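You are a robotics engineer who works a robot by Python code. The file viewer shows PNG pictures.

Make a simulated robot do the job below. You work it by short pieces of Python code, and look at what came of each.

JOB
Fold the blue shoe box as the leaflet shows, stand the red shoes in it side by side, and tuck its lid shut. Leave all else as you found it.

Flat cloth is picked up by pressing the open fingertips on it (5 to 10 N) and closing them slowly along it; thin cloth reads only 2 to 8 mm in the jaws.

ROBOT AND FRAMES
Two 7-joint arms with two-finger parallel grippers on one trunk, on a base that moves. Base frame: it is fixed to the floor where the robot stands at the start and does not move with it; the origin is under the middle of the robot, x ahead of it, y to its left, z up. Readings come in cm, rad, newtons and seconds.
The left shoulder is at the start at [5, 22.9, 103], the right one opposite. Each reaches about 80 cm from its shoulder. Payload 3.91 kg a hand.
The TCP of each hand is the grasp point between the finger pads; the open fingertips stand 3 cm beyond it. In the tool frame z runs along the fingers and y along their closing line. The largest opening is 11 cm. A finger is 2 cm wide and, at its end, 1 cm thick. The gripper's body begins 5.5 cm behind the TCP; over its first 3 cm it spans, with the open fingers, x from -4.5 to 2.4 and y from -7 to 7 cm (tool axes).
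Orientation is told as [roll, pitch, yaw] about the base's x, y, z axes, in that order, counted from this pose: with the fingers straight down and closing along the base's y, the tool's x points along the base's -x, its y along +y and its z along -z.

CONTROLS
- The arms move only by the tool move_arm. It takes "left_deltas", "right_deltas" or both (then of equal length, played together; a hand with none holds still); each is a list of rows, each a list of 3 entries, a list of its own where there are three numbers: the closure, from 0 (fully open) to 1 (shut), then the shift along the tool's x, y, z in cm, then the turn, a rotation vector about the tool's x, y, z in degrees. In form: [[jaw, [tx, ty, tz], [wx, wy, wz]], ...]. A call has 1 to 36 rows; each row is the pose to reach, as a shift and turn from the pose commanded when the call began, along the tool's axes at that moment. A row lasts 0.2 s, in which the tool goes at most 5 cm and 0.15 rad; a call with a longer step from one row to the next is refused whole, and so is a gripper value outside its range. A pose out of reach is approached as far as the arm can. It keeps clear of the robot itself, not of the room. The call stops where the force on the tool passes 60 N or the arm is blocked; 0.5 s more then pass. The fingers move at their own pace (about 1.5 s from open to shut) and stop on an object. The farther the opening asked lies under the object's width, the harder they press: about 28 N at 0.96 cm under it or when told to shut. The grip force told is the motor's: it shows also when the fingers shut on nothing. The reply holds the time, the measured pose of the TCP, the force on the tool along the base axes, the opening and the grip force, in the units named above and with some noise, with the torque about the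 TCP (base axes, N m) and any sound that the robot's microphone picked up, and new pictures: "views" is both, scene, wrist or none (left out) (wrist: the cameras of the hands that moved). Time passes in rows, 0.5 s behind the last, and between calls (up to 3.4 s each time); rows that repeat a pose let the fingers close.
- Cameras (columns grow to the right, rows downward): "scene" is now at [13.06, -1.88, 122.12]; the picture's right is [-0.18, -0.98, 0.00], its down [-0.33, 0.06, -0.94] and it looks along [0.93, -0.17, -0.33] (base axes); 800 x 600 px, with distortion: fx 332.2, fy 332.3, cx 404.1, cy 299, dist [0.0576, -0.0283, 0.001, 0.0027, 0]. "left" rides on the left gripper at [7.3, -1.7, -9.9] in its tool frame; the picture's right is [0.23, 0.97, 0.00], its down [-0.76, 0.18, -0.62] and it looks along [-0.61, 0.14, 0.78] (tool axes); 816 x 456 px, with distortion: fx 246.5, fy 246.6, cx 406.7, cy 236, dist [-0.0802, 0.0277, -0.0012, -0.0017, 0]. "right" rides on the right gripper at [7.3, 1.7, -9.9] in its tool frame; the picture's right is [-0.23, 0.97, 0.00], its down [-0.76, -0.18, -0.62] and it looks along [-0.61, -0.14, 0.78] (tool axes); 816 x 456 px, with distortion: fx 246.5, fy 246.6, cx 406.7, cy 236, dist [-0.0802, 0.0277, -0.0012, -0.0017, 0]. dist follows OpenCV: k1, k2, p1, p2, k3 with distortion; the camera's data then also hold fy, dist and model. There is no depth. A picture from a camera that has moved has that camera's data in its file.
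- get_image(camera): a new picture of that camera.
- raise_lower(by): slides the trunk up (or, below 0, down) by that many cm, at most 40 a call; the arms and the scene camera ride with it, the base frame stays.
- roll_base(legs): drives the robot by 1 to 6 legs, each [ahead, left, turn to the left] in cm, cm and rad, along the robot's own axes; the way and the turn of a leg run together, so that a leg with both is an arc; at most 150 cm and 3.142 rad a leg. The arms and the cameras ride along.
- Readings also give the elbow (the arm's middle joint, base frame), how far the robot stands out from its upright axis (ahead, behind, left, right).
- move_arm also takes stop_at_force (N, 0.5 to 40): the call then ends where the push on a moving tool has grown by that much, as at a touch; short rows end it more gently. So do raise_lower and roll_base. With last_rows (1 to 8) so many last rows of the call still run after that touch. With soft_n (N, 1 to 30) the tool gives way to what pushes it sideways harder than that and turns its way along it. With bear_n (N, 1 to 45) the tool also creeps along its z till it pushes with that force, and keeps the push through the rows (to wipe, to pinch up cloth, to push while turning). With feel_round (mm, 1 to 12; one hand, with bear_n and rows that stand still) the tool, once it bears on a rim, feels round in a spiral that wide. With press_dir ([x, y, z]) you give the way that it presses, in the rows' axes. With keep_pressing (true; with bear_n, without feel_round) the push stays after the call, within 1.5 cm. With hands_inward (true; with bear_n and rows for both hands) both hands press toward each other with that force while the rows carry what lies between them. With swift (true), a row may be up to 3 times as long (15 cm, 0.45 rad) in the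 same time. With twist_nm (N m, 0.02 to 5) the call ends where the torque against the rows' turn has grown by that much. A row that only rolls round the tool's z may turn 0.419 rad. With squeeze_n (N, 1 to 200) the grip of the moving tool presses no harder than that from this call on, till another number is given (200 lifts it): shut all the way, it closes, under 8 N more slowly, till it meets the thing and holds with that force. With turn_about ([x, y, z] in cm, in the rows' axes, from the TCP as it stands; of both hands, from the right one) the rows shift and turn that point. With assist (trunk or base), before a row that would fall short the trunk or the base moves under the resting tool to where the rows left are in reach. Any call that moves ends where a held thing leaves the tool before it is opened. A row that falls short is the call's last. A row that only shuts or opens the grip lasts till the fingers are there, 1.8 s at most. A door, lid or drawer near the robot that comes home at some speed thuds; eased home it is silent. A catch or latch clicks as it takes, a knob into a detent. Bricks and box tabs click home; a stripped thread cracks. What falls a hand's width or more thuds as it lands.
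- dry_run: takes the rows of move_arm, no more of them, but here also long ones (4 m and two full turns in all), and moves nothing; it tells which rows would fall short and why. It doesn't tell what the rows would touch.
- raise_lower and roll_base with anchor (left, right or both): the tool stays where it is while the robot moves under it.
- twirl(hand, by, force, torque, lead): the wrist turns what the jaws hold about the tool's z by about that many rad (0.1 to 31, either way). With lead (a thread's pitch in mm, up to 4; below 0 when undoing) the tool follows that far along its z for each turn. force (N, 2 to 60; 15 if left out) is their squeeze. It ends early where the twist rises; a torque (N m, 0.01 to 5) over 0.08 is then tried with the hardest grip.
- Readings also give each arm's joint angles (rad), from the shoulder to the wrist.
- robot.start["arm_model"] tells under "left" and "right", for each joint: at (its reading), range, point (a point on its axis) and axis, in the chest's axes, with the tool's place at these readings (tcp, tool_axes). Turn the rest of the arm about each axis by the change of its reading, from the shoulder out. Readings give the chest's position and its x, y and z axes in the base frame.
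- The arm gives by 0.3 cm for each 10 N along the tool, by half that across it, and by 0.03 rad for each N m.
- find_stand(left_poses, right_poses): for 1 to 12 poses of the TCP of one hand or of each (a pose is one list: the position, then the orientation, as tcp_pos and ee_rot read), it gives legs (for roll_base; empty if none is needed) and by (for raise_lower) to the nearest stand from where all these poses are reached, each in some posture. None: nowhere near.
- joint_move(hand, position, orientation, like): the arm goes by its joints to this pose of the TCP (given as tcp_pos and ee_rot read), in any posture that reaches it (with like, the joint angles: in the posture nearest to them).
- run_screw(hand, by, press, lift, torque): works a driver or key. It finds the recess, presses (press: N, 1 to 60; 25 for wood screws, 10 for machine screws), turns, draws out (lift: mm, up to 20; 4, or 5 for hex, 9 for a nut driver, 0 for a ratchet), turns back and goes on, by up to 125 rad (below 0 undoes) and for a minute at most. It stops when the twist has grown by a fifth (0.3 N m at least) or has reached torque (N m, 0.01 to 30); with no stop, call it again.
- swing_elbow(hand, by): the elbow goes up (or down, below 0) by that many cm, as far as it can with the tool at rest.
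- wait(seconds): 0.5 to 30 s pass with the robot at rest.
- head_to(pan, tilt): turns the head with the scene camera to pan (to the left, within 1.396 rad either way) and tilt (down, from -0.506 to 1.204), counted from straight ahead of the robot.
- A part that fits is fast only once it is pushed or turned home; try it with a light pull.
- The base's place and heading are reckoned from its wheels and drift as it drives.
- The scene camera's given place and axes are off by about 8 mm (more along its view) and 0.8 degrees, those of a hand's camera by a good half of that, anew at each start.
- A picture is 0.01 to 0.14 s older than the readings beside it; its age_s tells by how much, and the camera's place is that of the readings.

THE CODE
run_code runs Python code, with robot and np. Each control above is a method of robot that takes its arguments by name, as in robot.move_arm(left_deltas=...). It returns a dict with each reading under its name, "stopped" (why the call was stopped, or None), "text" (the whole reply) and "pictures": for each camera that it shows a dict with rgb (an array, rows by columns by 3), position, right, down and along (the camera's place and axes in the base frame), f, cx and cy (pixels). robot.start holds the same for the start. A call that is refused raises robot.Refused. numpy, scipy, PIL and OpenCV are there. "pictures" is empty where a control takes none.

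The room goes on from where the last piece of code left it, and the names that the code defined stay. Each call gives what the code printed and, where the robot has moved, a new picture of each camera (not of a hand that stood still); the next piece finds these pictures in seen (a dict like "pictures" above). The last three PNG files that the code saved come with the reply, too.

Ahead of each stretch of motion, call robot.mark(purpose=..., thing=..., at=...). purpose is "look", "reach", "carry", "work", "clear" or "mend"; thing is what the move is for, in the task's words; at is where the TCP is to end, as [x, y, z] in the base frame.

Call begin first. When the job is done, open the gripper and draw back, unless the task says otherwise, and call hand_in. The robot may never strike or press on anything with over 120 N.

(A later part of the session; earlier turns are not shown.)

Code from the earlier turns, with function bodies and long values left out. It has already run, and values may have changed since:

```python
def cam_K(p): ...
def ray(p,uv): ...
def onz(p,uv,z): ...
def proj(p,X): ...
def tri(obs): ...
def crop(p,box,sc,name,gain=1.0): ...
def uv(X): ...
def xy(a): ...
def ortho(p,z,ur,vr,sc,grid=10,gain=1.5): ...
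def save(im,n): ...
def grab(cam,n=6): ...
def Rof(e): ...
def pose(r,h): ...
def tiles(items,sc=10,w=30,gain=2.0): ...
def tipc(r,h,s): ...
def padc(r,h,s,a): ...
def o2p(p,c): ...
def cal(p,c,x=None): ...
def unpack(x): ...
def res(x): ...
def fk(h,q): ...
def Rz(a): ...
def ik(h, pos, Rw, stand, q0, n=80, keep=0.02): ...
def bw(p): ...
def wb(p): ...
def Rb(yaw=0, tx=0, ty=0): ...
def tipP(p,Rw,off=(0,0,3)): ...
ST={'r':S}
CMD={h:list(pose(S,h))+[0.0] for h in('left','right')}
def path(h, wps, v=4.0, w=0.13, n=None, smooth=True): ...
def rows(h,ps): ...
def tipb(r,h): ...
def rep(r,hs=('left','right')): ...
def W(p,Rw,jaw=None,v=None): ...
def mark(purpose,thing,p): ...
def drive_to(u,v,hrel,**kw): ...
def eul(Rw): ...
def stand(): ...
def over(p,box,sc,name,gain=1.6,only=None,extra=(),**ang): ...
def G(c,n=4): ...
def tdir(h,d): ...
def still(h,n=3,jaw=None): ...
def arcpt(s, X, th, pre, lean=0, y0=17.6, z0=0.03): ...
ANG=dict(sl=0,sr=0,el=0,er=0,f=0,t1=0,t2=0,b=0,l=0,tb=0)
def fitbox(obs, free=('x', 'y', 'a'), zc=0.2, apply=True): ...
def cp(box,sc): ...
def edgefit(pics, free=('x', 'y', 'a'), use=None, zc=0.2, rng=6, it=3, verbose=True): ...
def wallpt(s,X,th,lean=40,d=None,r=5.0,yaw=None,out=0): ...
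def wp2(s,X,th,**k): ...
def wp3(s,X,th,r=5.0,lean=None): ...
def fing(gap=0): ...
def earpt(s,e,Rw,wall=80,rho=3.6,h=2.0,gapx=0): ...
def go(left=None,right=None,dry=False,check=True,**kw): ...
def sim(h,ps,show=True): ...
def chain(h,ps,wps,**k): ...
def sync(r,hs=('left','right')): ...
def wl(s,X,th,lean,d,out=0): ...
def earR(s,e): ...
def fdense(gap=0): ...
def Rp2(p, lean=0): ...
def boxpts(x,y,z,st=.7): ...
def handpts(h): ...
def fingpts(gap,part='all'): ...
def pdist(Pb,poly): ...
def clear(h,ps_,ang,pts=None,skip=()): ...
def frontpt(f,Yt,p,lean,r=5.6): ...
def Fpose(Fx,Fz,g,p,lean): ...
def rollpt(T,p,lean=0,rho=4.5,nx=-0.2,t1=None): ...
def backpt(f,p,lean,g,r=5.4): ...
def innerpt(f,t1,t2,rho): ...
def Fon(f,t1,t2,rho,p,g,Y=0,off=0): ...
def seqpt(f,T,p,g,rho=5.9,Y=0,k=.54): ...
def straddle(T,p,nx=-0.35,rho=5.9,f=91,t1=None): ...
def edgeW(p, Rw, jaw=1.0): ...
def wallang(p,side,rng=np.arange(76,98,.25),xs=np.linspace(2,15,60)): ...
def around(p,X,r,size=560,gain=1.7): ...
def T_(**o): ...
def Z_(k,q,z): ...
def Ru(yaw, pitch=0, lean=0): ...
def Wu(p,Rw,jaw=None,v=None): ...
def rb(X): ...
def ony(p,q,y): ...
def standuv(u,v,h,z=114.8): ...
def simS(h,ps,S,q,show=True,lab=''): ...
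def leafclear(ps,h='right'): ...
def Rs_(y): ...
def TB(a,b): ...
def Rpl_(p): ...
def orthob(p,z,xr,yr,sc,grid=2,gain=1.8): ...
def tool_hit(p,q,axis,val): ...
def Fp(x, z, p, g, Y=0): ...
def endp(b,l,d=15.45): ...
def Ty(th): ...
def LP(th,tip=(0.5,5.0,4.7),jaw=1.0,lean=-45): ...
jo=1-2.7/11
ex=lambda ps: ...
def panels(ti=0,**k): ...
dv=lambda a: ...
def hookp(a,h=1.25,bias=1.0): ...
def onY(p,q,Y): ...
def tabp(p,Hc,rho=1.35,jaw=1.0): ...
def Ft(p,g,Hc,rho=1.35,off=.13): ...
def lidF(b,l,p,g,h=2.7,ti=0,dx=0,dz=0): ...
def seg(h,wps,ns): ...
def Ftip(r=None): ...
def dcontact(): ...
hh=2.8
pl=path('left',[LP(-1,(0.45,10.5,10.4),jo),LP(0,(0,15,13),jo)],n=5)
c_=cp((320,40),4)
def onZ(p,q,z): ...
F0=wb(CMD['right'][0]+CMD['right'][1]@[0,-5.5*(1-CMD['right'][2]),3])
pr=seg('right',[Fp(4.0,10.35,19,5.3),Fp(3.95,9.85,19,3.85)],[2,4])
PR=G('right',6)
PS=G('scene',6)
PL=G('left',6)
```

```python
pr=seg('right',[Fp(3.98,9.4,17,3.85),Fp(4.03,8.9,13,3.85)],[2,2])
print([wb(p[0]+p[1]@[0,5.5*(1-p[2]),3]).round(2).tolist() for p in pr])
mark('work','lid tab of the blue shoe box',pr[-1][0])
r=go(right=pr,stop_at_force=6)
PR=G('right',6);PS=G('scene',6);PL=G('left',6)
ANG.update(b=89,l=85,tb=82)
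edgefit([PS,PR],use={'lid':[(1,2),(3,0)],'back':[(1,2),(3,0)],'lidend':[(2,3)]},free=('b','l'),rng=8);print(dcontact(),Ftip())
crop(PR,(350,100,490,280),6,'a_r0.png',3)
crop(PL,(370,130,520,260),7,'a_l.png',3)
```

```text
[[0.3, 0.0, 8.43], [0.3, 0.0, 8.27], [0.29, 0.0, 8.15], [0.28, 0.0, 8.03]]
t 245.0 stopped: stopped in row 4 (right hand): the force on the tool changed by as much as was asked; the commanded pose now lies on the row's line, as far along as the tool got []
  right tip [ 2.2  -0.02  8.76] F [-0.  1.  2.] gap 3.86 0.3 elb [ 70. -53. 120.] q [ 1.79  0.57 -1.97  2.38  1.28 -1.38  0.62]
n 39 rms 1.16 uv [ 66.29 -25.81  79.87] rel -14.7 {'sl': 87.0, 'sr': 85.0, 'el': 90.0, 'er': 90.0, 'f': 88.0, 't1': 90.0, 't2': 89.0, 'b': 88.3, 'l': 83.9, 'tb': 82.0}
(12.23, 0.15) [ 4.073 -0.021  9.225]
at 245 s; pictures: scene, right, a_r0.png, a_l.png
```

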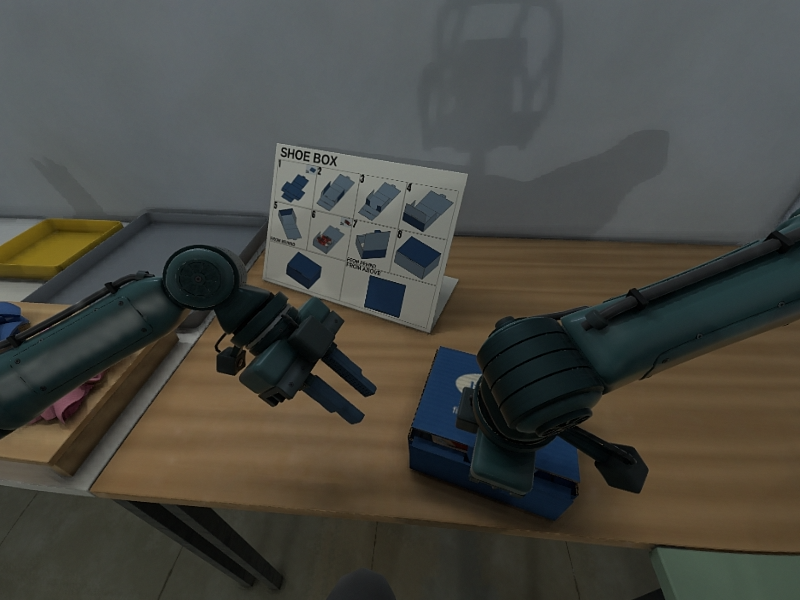

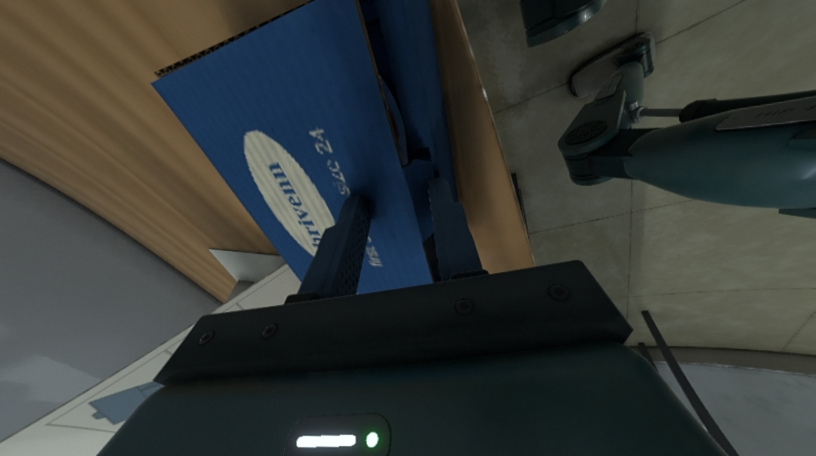

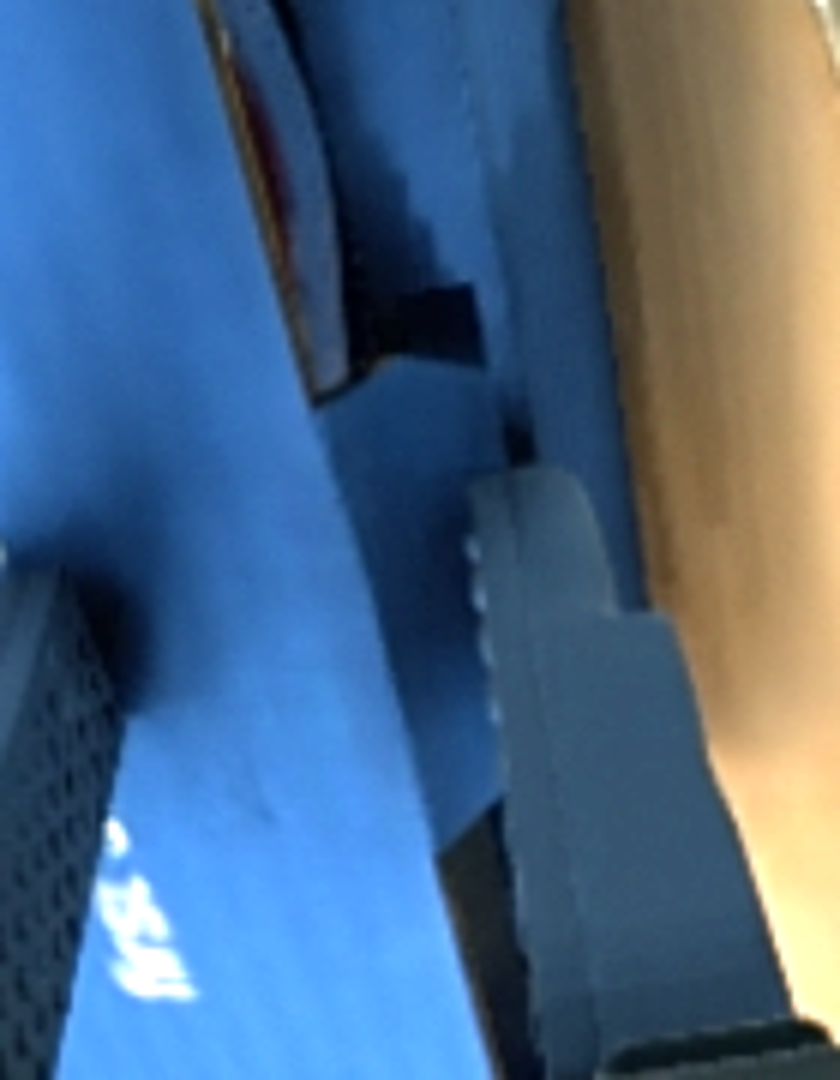

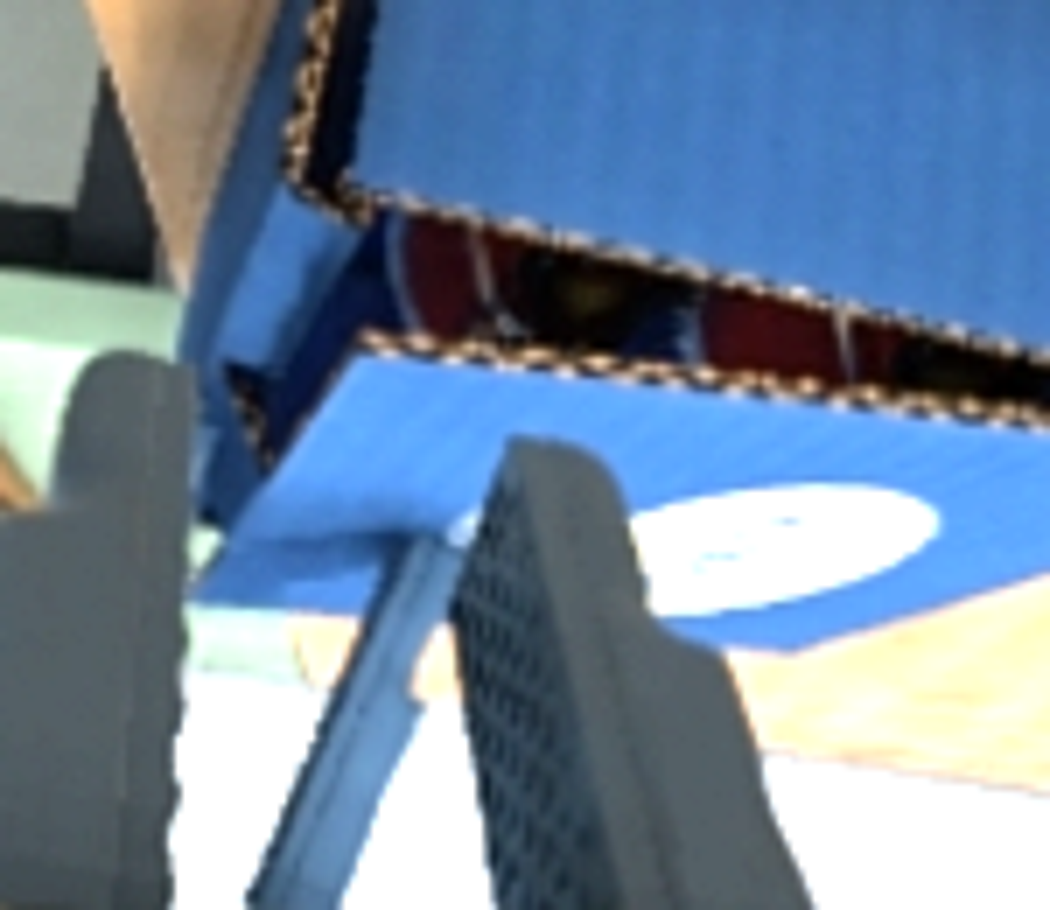

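```python
print(wb(CMD['right'][0]+CMD['right'][1]@[0,-5.5*(1-CMD['right'][2]),3]),11*(1-CMD['right'][2]))
pr=seg('right',[Fp(4.33,9.25,13,3.85),Fp(4.38,8.8,9,3.85),Fp(4.38,8.35,3.5,3.85)],[2,2,2])
print([wb(p[0]+p[1]@[0,5.5*(1-p[2]),3]).round(2).tolist() for p in pr])
mark('work','lid tab of the blue shoe box',pr[-1][0])
r=go(right=pr,stop_at_force=7)
PR=G('right',6);PS=G('scene',6);PL=G('left',6)
ANG.update(b=88,l=87,tb=82)
edgefit([PS,PR],use={'lid':[(1,2),(3,0)],'back':[(1,2),(3,0)],'lidend':[(2,3)]},free=('b','l'),rng=8);print(dcontact(),Ftip())
crop(PR,(350,100,490,280),6,'a_r0.png',3)
crop(PL,(370,130,520,260),7,'a_l.png',3)
```

```text
[ 4.068 -0.021  9.224] 3.850000000000001
[[0.46, -0.01, 8.34], [0.58, 0.0, 8.38], [0.58, 0.0, 8.29], [0.58, 0.0, 8.2], [0.56, 0.0, 8.15], [0.54, 0.0, 8.11]]
t 246.8 stopped: stopped in row 6 (right hand): the force on the tool changed by as much as was asked; the commanded pose now lies on the row's line, as far along as the tool got []
  right tip [2.43 0.01 8.5 ] F [ 0.  -0.5  3.2] gap 3.85 0.0 elb [ 69. -54. 119.] q [ 1.78  0.63 -1.95  2.31  1.41 -1.32  0.47]
n 38 rms 1.05 uv [ 66.29 -25.81  79.87] rel -14.7 {'sl': 87.0, 'sr': 85.0, 'el': 90.0, 'er': 90.0, 'f': 88.0, 't1': 90.0, 't2': 89.0, 'b': 90.8, 'l': 80.3, 'tb': 82.0}
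(11.58, -0.45) [4.337 0.006 8.739]
at 247 s; pictures: scene, right, a_r0.png, a_l.png
```

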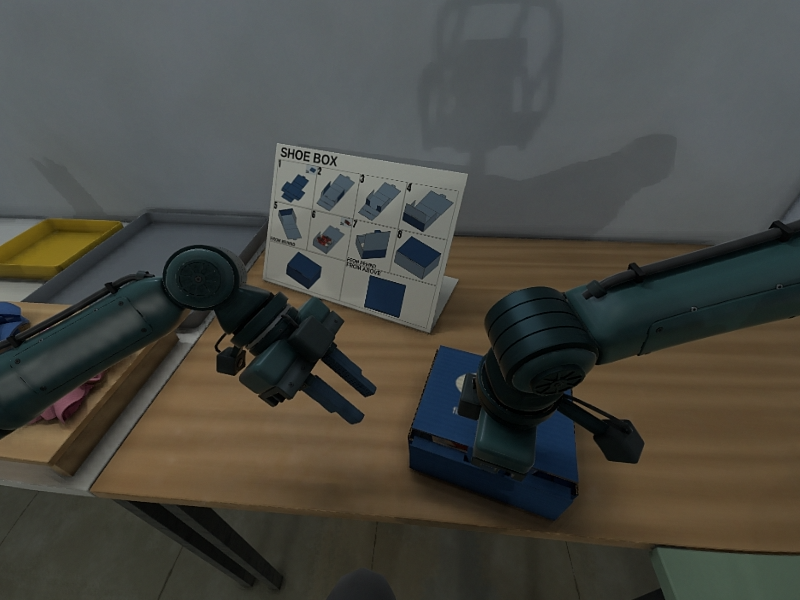

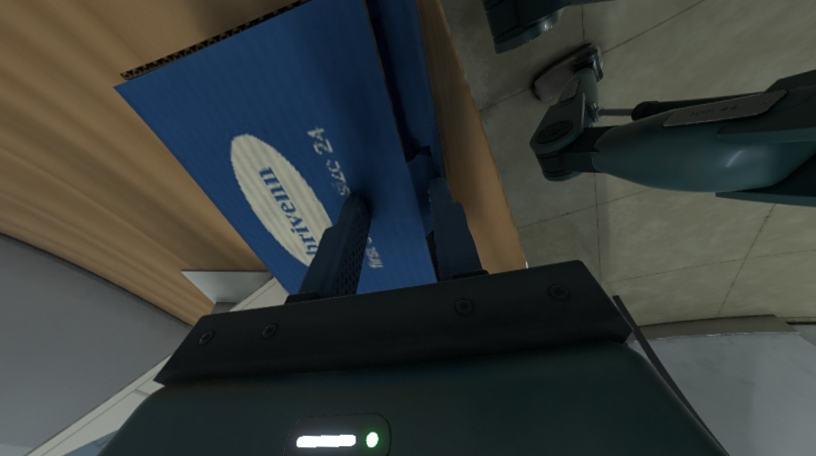

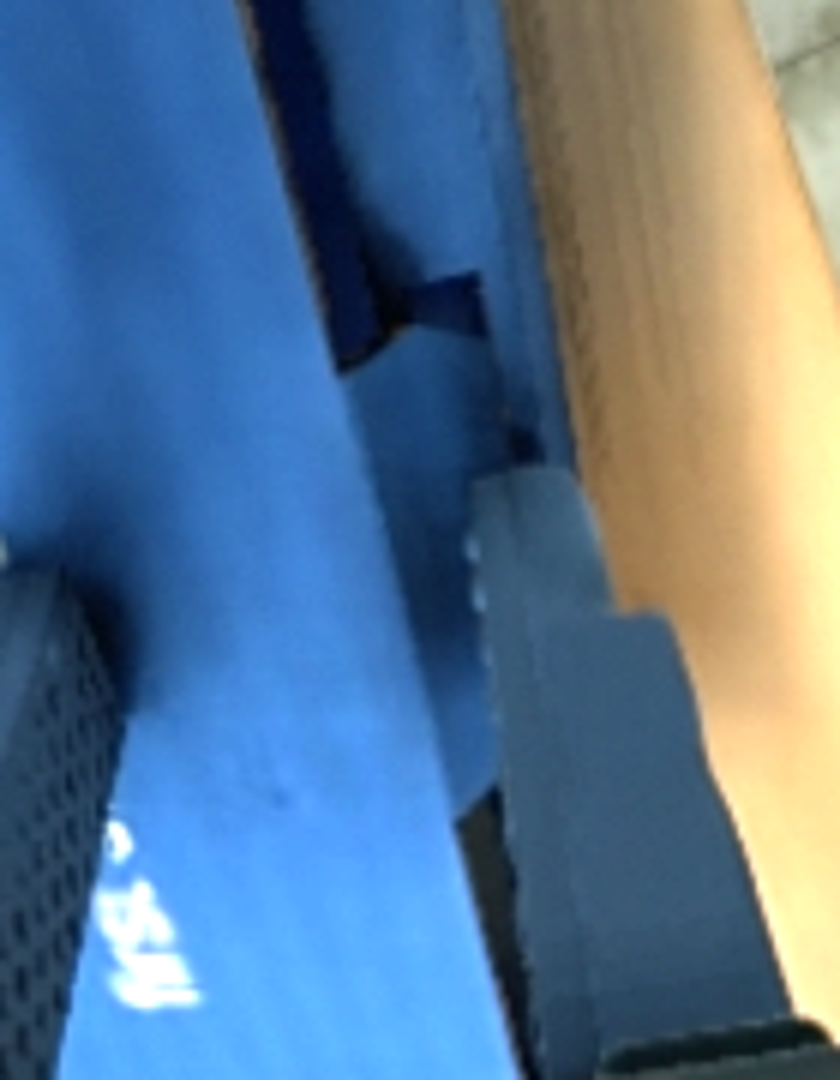

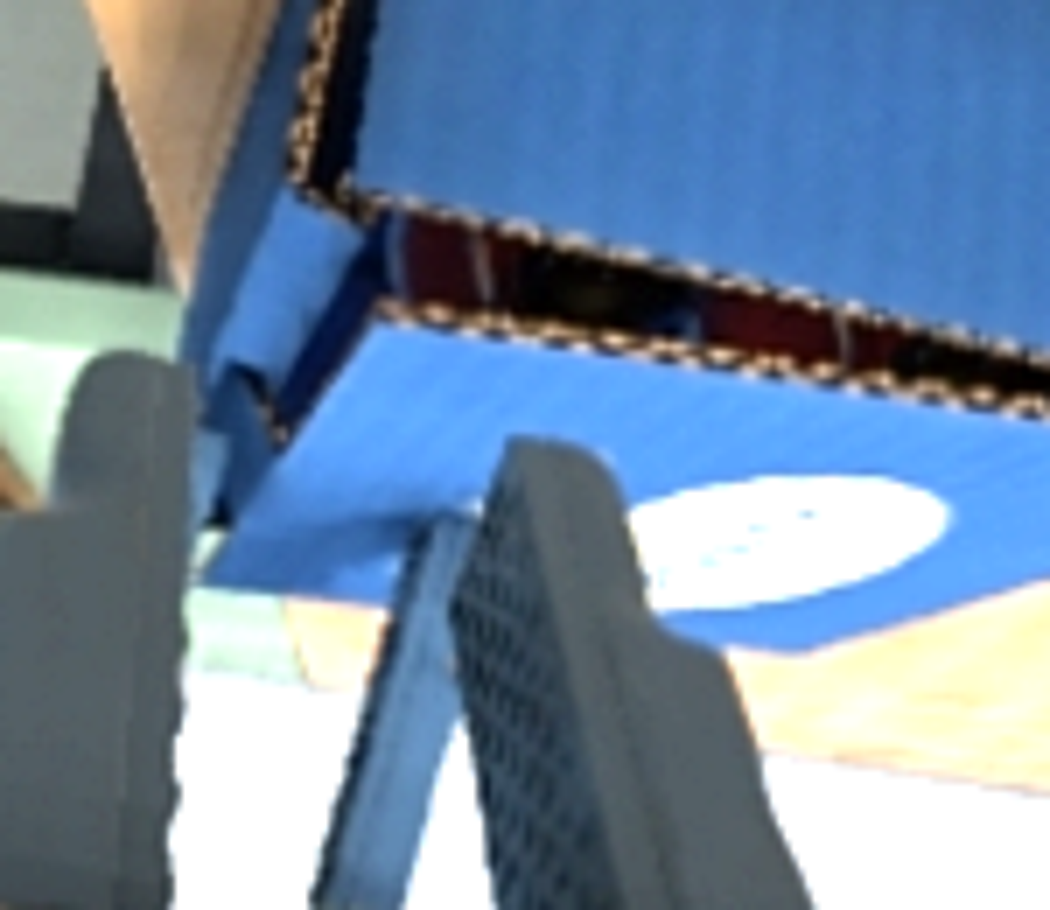

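```python
c_=cp((350,100),6);d_=cp((370,130),7)
print('R hinge',onY(PR,c_(340,375),-2.55),'shoulder',onY(PR,c_(408,325),-2.55),'slot front corner',onZ(PR,c_(480,272),7.55),'slot rear corner',onZ(PR,c_(412,287),7.55),'tab meets rim',onZ(PR,c_(488,338),7.55))
print('L hinge',onY(PL,d_(280,438),2.5),'shoulder',onY(PL,d_(257,395),2.5),'lid corner',onY(PL,d_(380,305),9.55),'strip front',onY(PL,d_(295,190),9.1),'strip rear',onY(PL,d_(362,215),9.1),'slot',onZ(PL,d_(228,365),7.55),onZ(PL,d_(266,375),7.55))
crop(PL,(400,70,600,230),6,'a_l.png',2.4)
crop(PR,(90,0,330,200),5,'a_r.png',2.2)
```

```text
R hinge [ 1.33 -2.55  8.44] shoulder [ 0.8  -2.55  7.56] slot front corner [ 0.07 -2.9   7.55] slot rear corner [ 0.69 -2.88  7.55] tab meets rim [ 0.11 -2.29  7.55]
L hinge [1.16 2.5  8.68] shoulder [0.66 2.5  8.04] lid corner [1.22 9.55 8.87] strip front [-0.03  9.1   7.42] strip rear [0.88 9.1  7.54] slot [0.12 2.23 7.55] [0.79 2.14 7.55]
at 247 s; pictures: a_l.png, a_r.png
```

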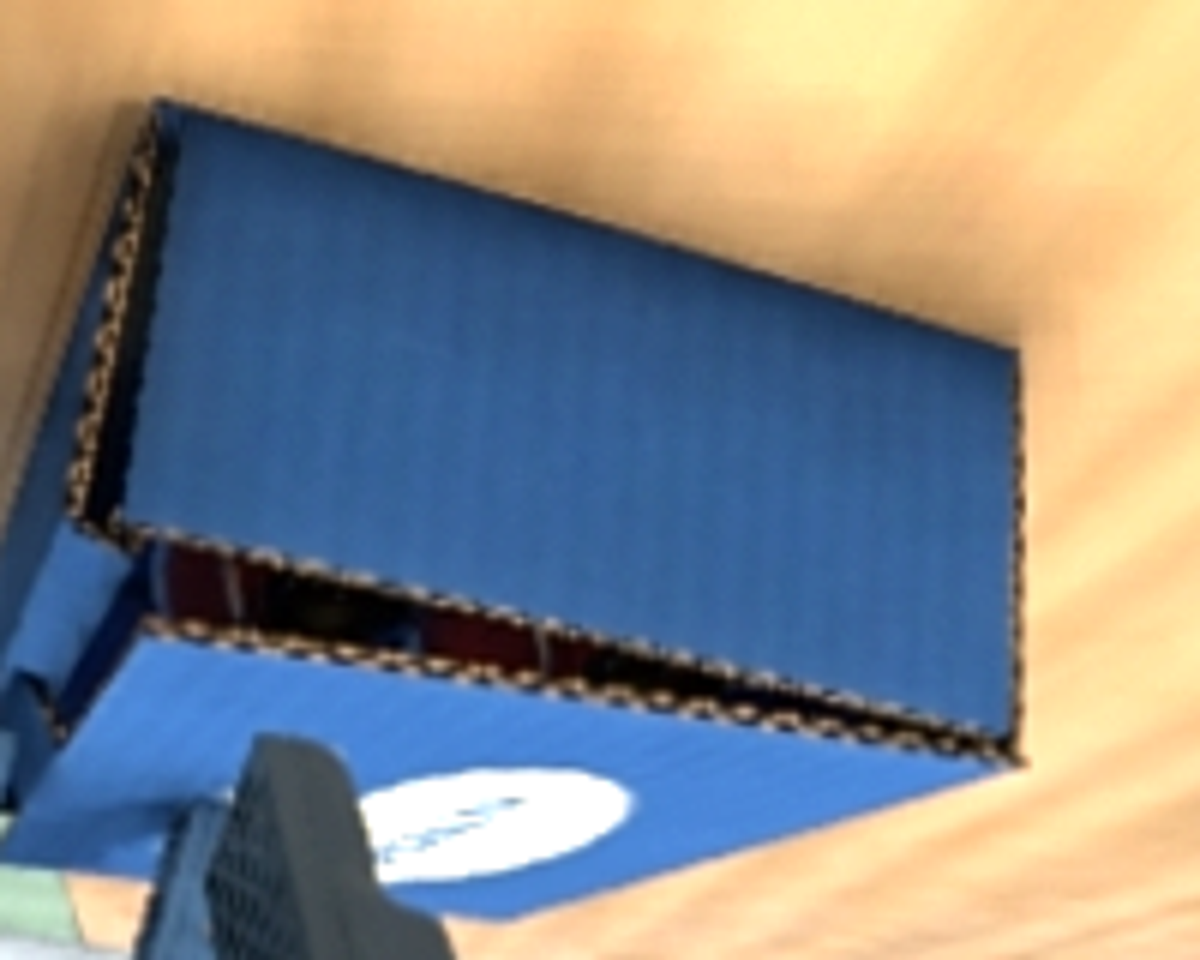

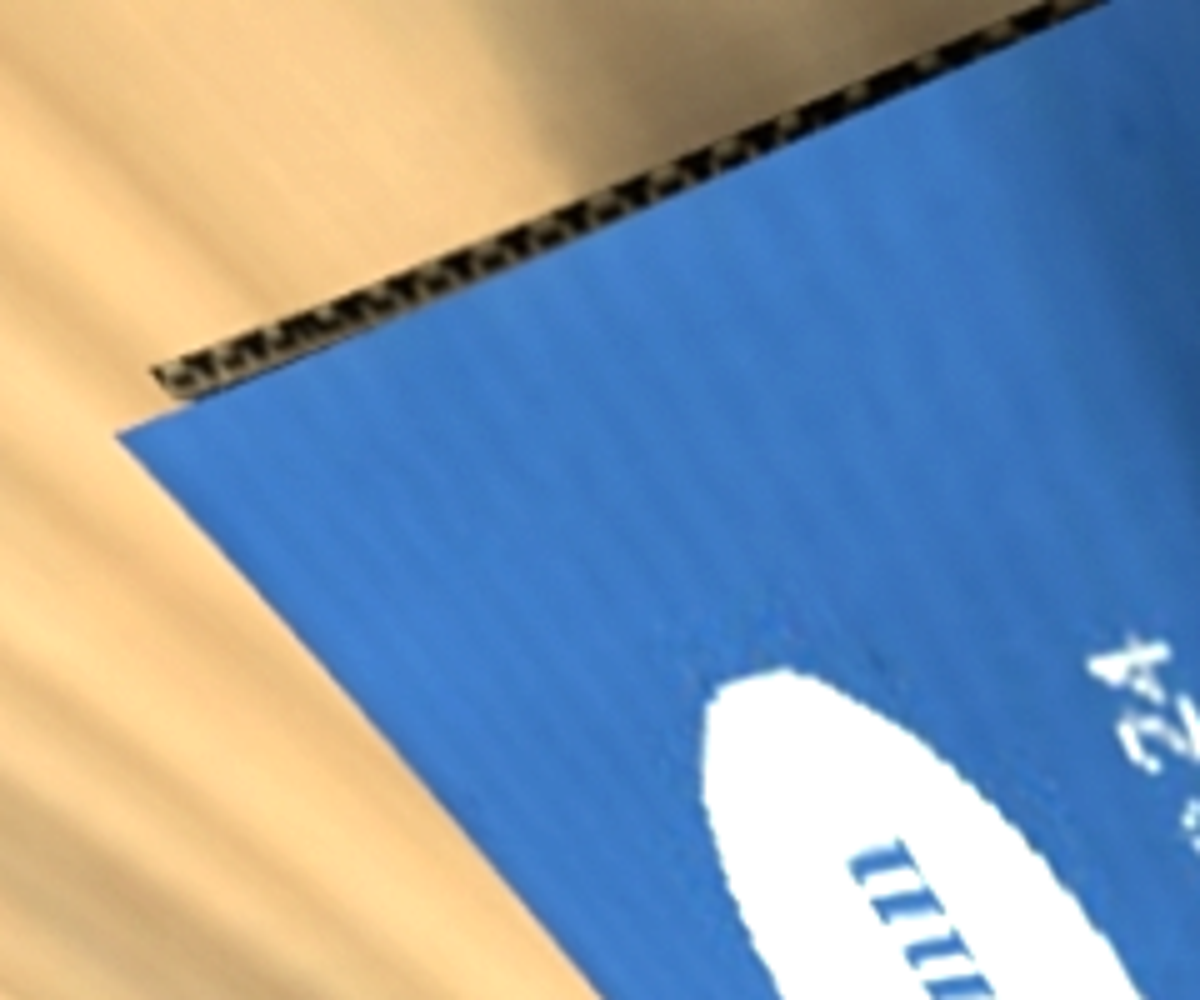

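```python
pr=seg('right',[Fp(4.1,8.62,4,4.9),Fp(3.6,8.5,4,5.2),Fp(3.3,8.05,4,5.2),Fp(3.2,7.25,4,5.2)],[2,2,2,3])
pr+=[pr[-1]]*2
mark('work','lid of the blue shoe box',Fp(3.2,7.7,4,5.2)[0])
r=go(right=pr,stop_at_force=18)
print(Ftip(),r['text'].split('\n')[-1])
PR=G('right',6);PS=G('scene',6);PL=G('left',6)
crop(PR,(350,100,490,280),6,'a_r0.png',3)
crop(PL,(380,70,600,230),5.4,'a_l.png',2.4)
```

```text
t 249.4 stopped: stopped in row 10 (right hand): the force on the tool changed by as much as was asked; the commanded pose now lies on the row's line, as far along as the tool got ['heard: click']
  right tip [ 0.75 -0.09  8.05] F [0.2 0.1 0.2] gap 5.22 0.4 elb [ 70. -54. 118.] q [ 1.75  0.61 -1.94  2.33  1.41 -1.32  0.5 ]
[ 3.348 -0.09   8.304] stopped in row 10 (right hand): the force on the tool changed by as much as was asked; the commanded pose now lies on the row's line, as far along as the tool got
at 249 s; pictures: scene, right, a_r0.png, a_l.png
```

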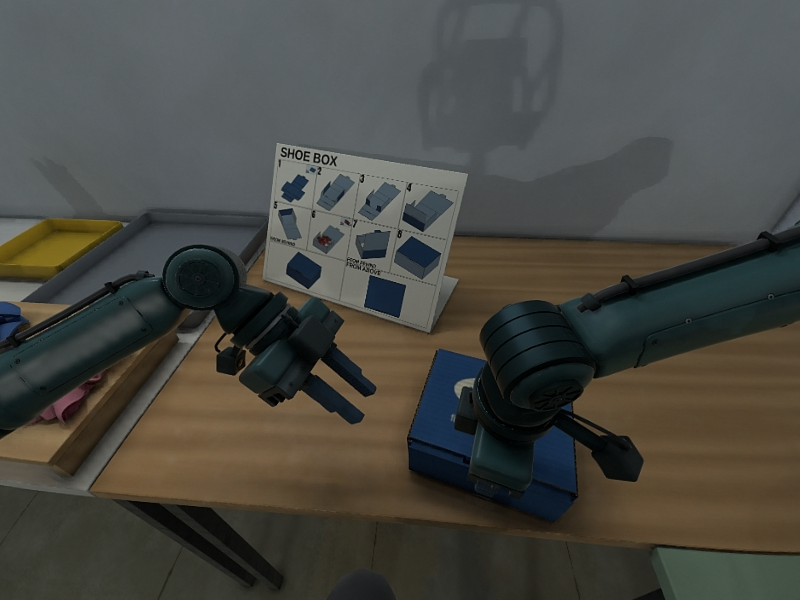

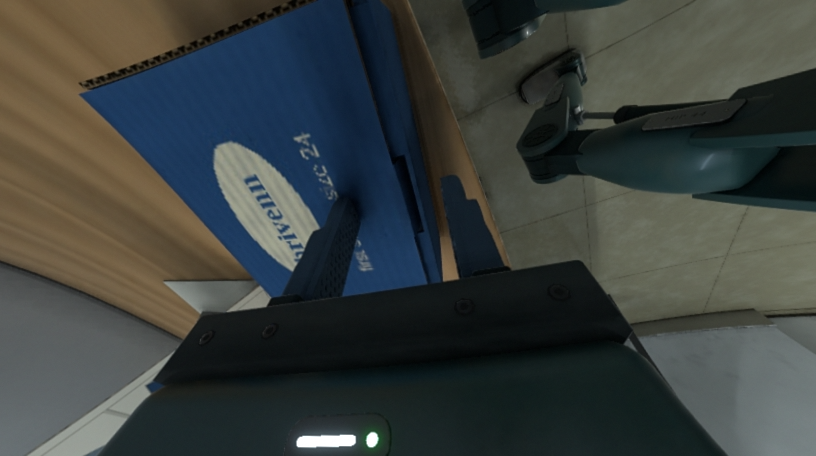

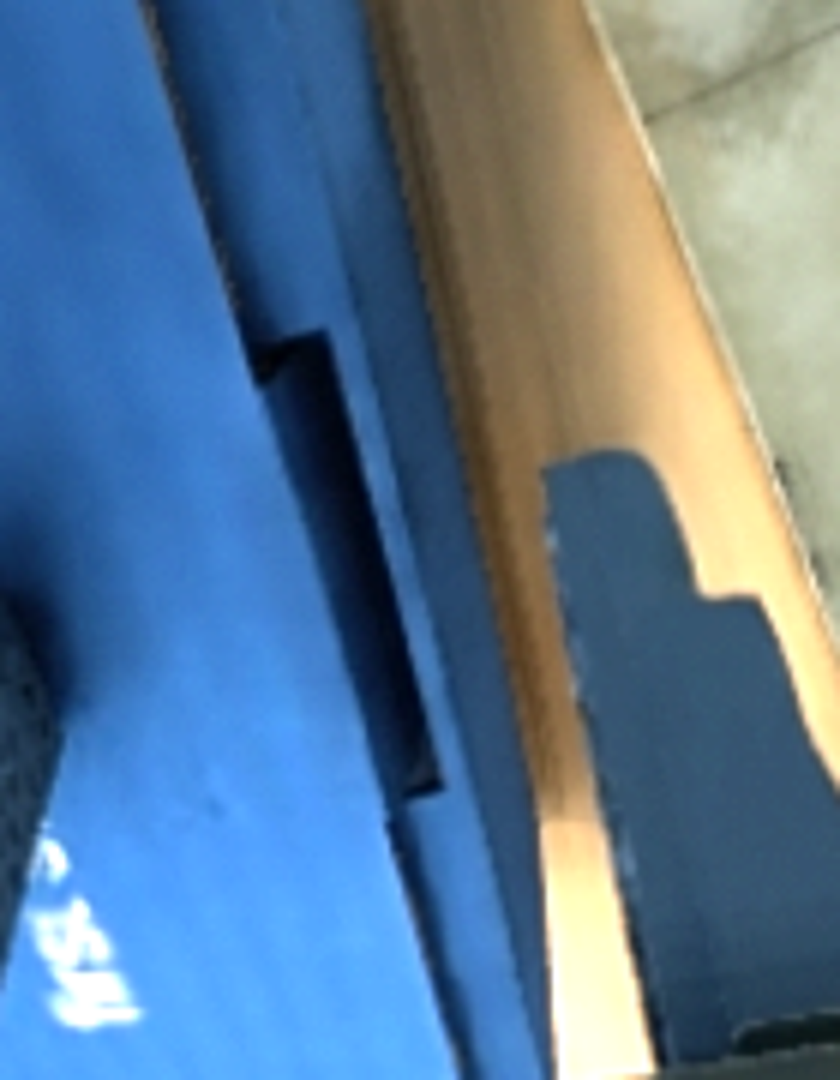

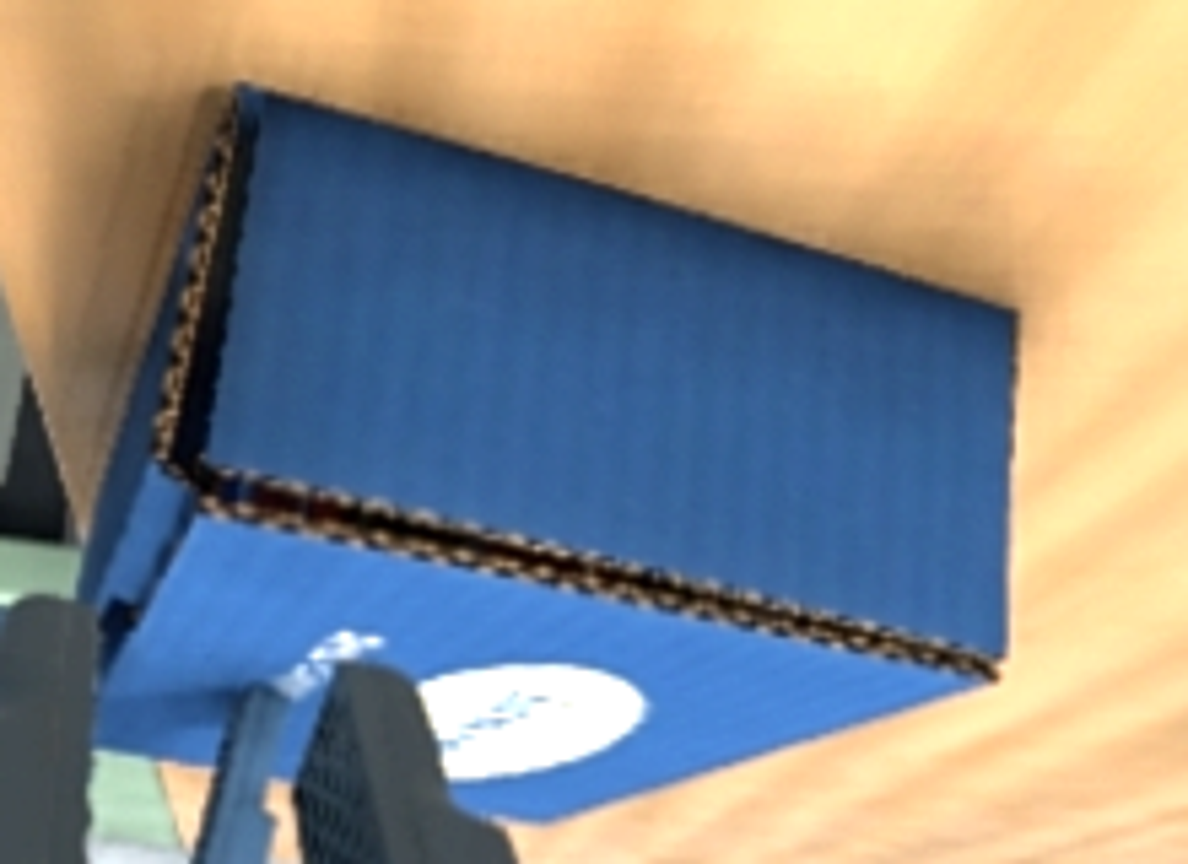

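```python
d_=cp((380,70),5.4)
print('lid front corner',onY(PL,d_(205,508),9.55),'lid rear corner',onY(PL,d_(995,673),9.55),'wall top front',onY(PL,d_(212,468),9.8),'wall top rear',onY(PL,d_(1000,655),9.8),'strip front',onY(PL,d_(160,465),9.1))
c_=cp((350,100),6)
print('R hinge',onY(PR,c_(262,385),-2.55),onY(PR,c_(388,815),2.45),'slot front',onZ(PR,c_(328,330),7.55),onZ(PR,c_(443,790),7.55))
crop(G('left',10),(400,140,470,205),14,'a_l.png',2.6)
print(ST['r']['right_ft_force'])
```

```text
lid front corner [0.54 9.55 8.15] lid rear corner [15.65  9.55  7.68] wall top front [0.51 9.8  7.57] wall top rear [15.51  9.8   7.43] strip front [-0.26  9.1   7.39]
R hinge [ 0.34 -2.55  7.92] [0.31 2.45 7.93] slot front [-0.28 -2.79  7.55] [-0.27  2.5   7.55]
[0.2, 0.1, 0.2]
at 249 s; pictures: a_l.png
```

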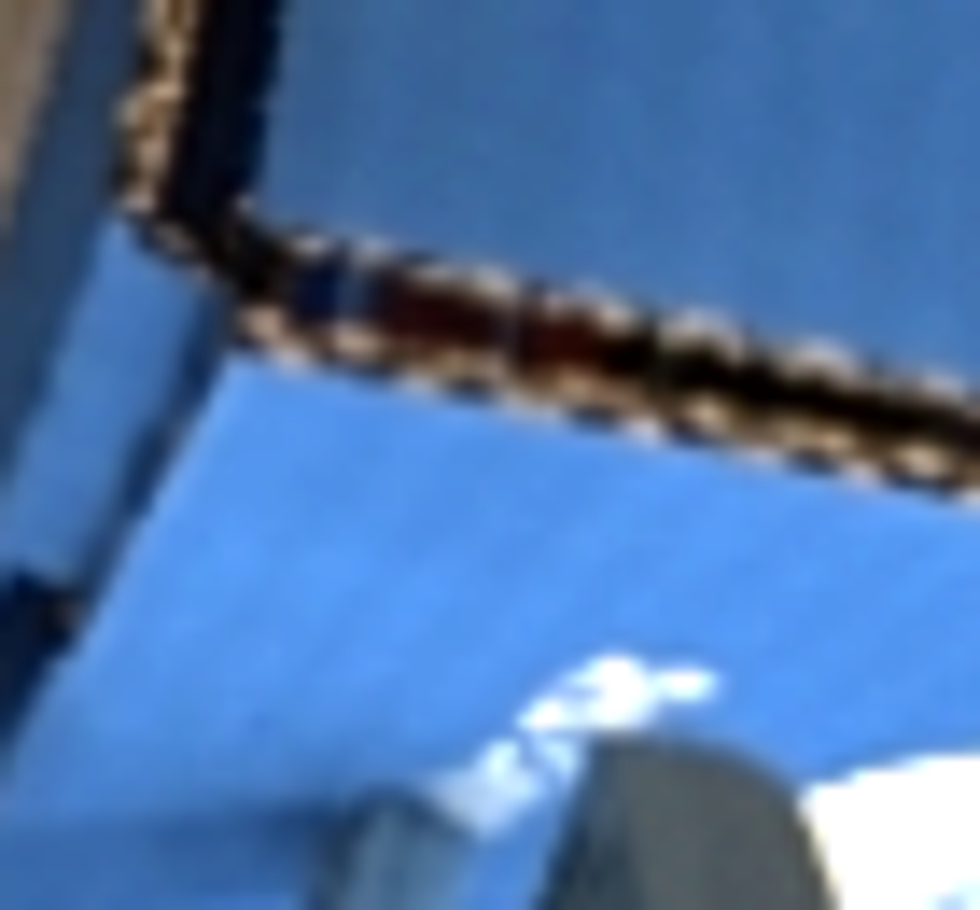

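```python
pr=seg('right',[Fp(3.0,7.8,4,5.2),Fp(2.85,6.9,4,5.2)],[2,3]);pr+=[pr[-1]]
mark('work','lid of the blue shoe box',Fp(2.9,7.8,4,5.2)[0])
r=go(right=pr,stop_at_force=35)
print(Ftip(),r['text'].split('\n')[-1])
PR=G('right',6);PL=G('left',10)
crop(PR,(350,100,490,280),5,'a_r0.png',3)
crop(PL,(400,140,470,205),14,'a_l.png',2.6)
```

```text
t 250.7 stopped: None []
  right tip [ 0.61 -0.03  7.74] F [ 3.3 -4.5 28.9] gap 5.32 3.2 elb [ 70. -54. 118.] q [ 1.74  0.61 -1.94  2.33  1.39 -1.32  0.52]
[ 3.252 -0.045  8.009] head pan, tilt: [0.0, 0.719]
at 251 s; pictures: scene, a_r0.png, a_l.png
```

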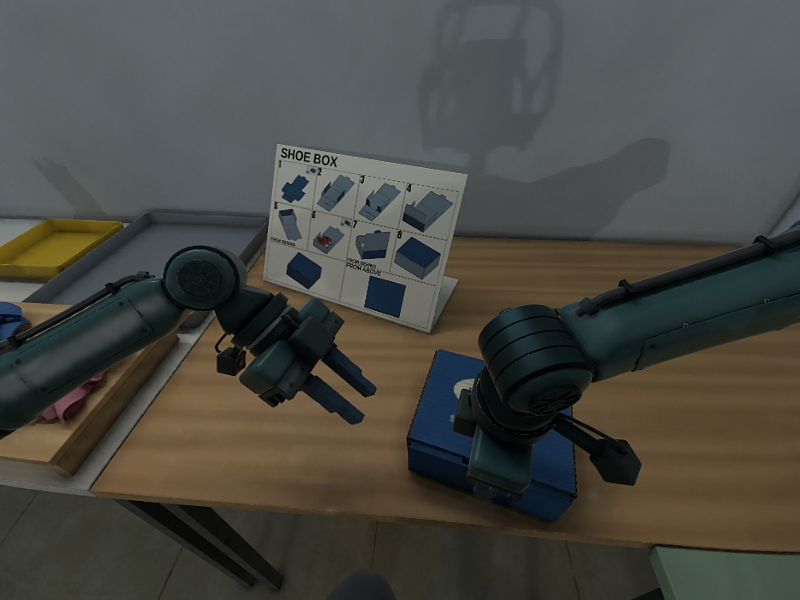

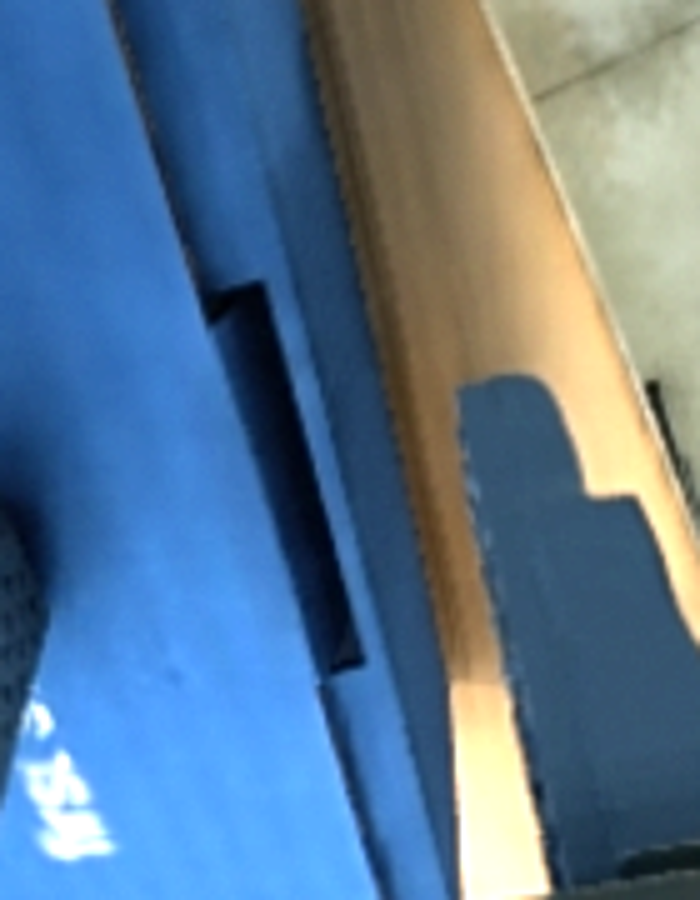

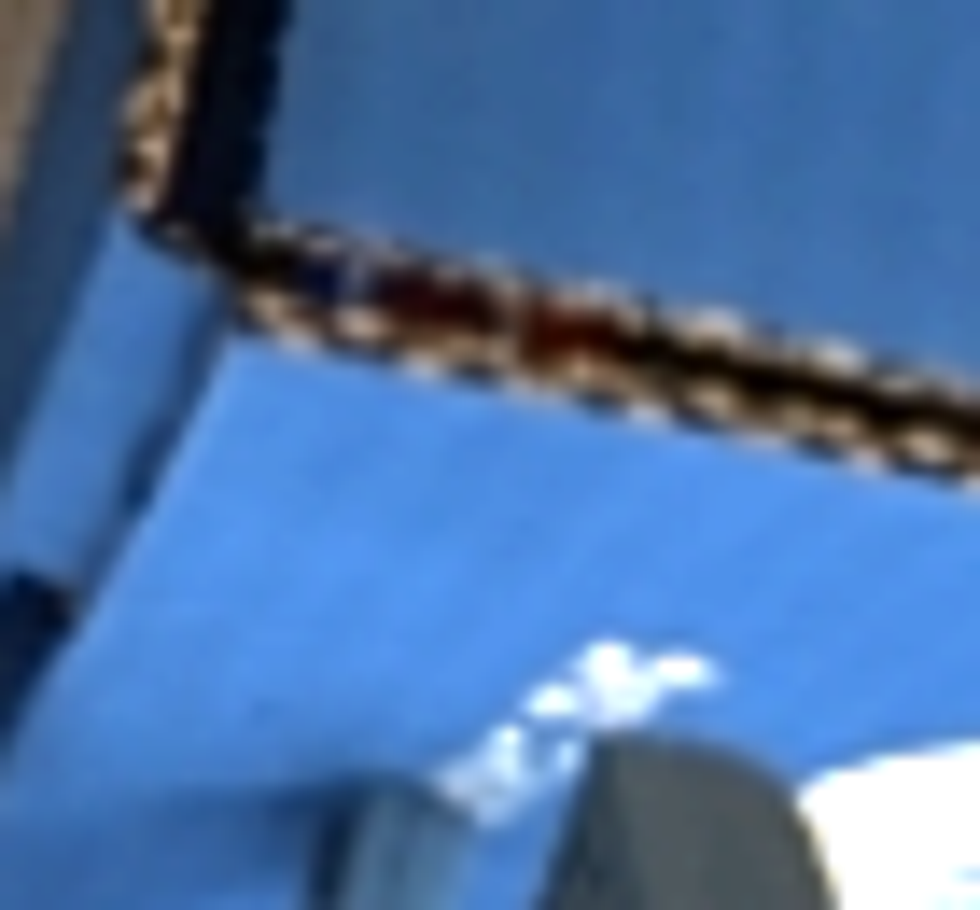

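```python
pr=seg('right',[Fp(3.15,8.2,4,5.2),Fp(3.2,10.5,4,5.2)],[3,2])
mark('clear','lid of the blue shoe box',pr[-1][0])
r=go(right=pr)
print(Ftip(),r['text'].split('\n')[-1])
PR=G('right',6);PL=G('left',10)
crop(PR,(350,100,490,280),5,'a_r0.png',3)
crop(PL,(400,140,470,205),14,'a_l.png',2.6)
```

```text
t 252.1 stopped: None []
  right tip [ 0.57 -0.01 10.22] F [0.3 0.  0.6] gap 5.23 0.1 elb [ 69. -54. 119.] q [ 1.78  0.63 -1.88  2.33  1.51 -1.35  0.46]
[ 3.183 -0.014 10.383] head pan, tilt: [0.0, 0.719]
at 252 s; pictures: scene, right, a_r0.png, a_l.png
```

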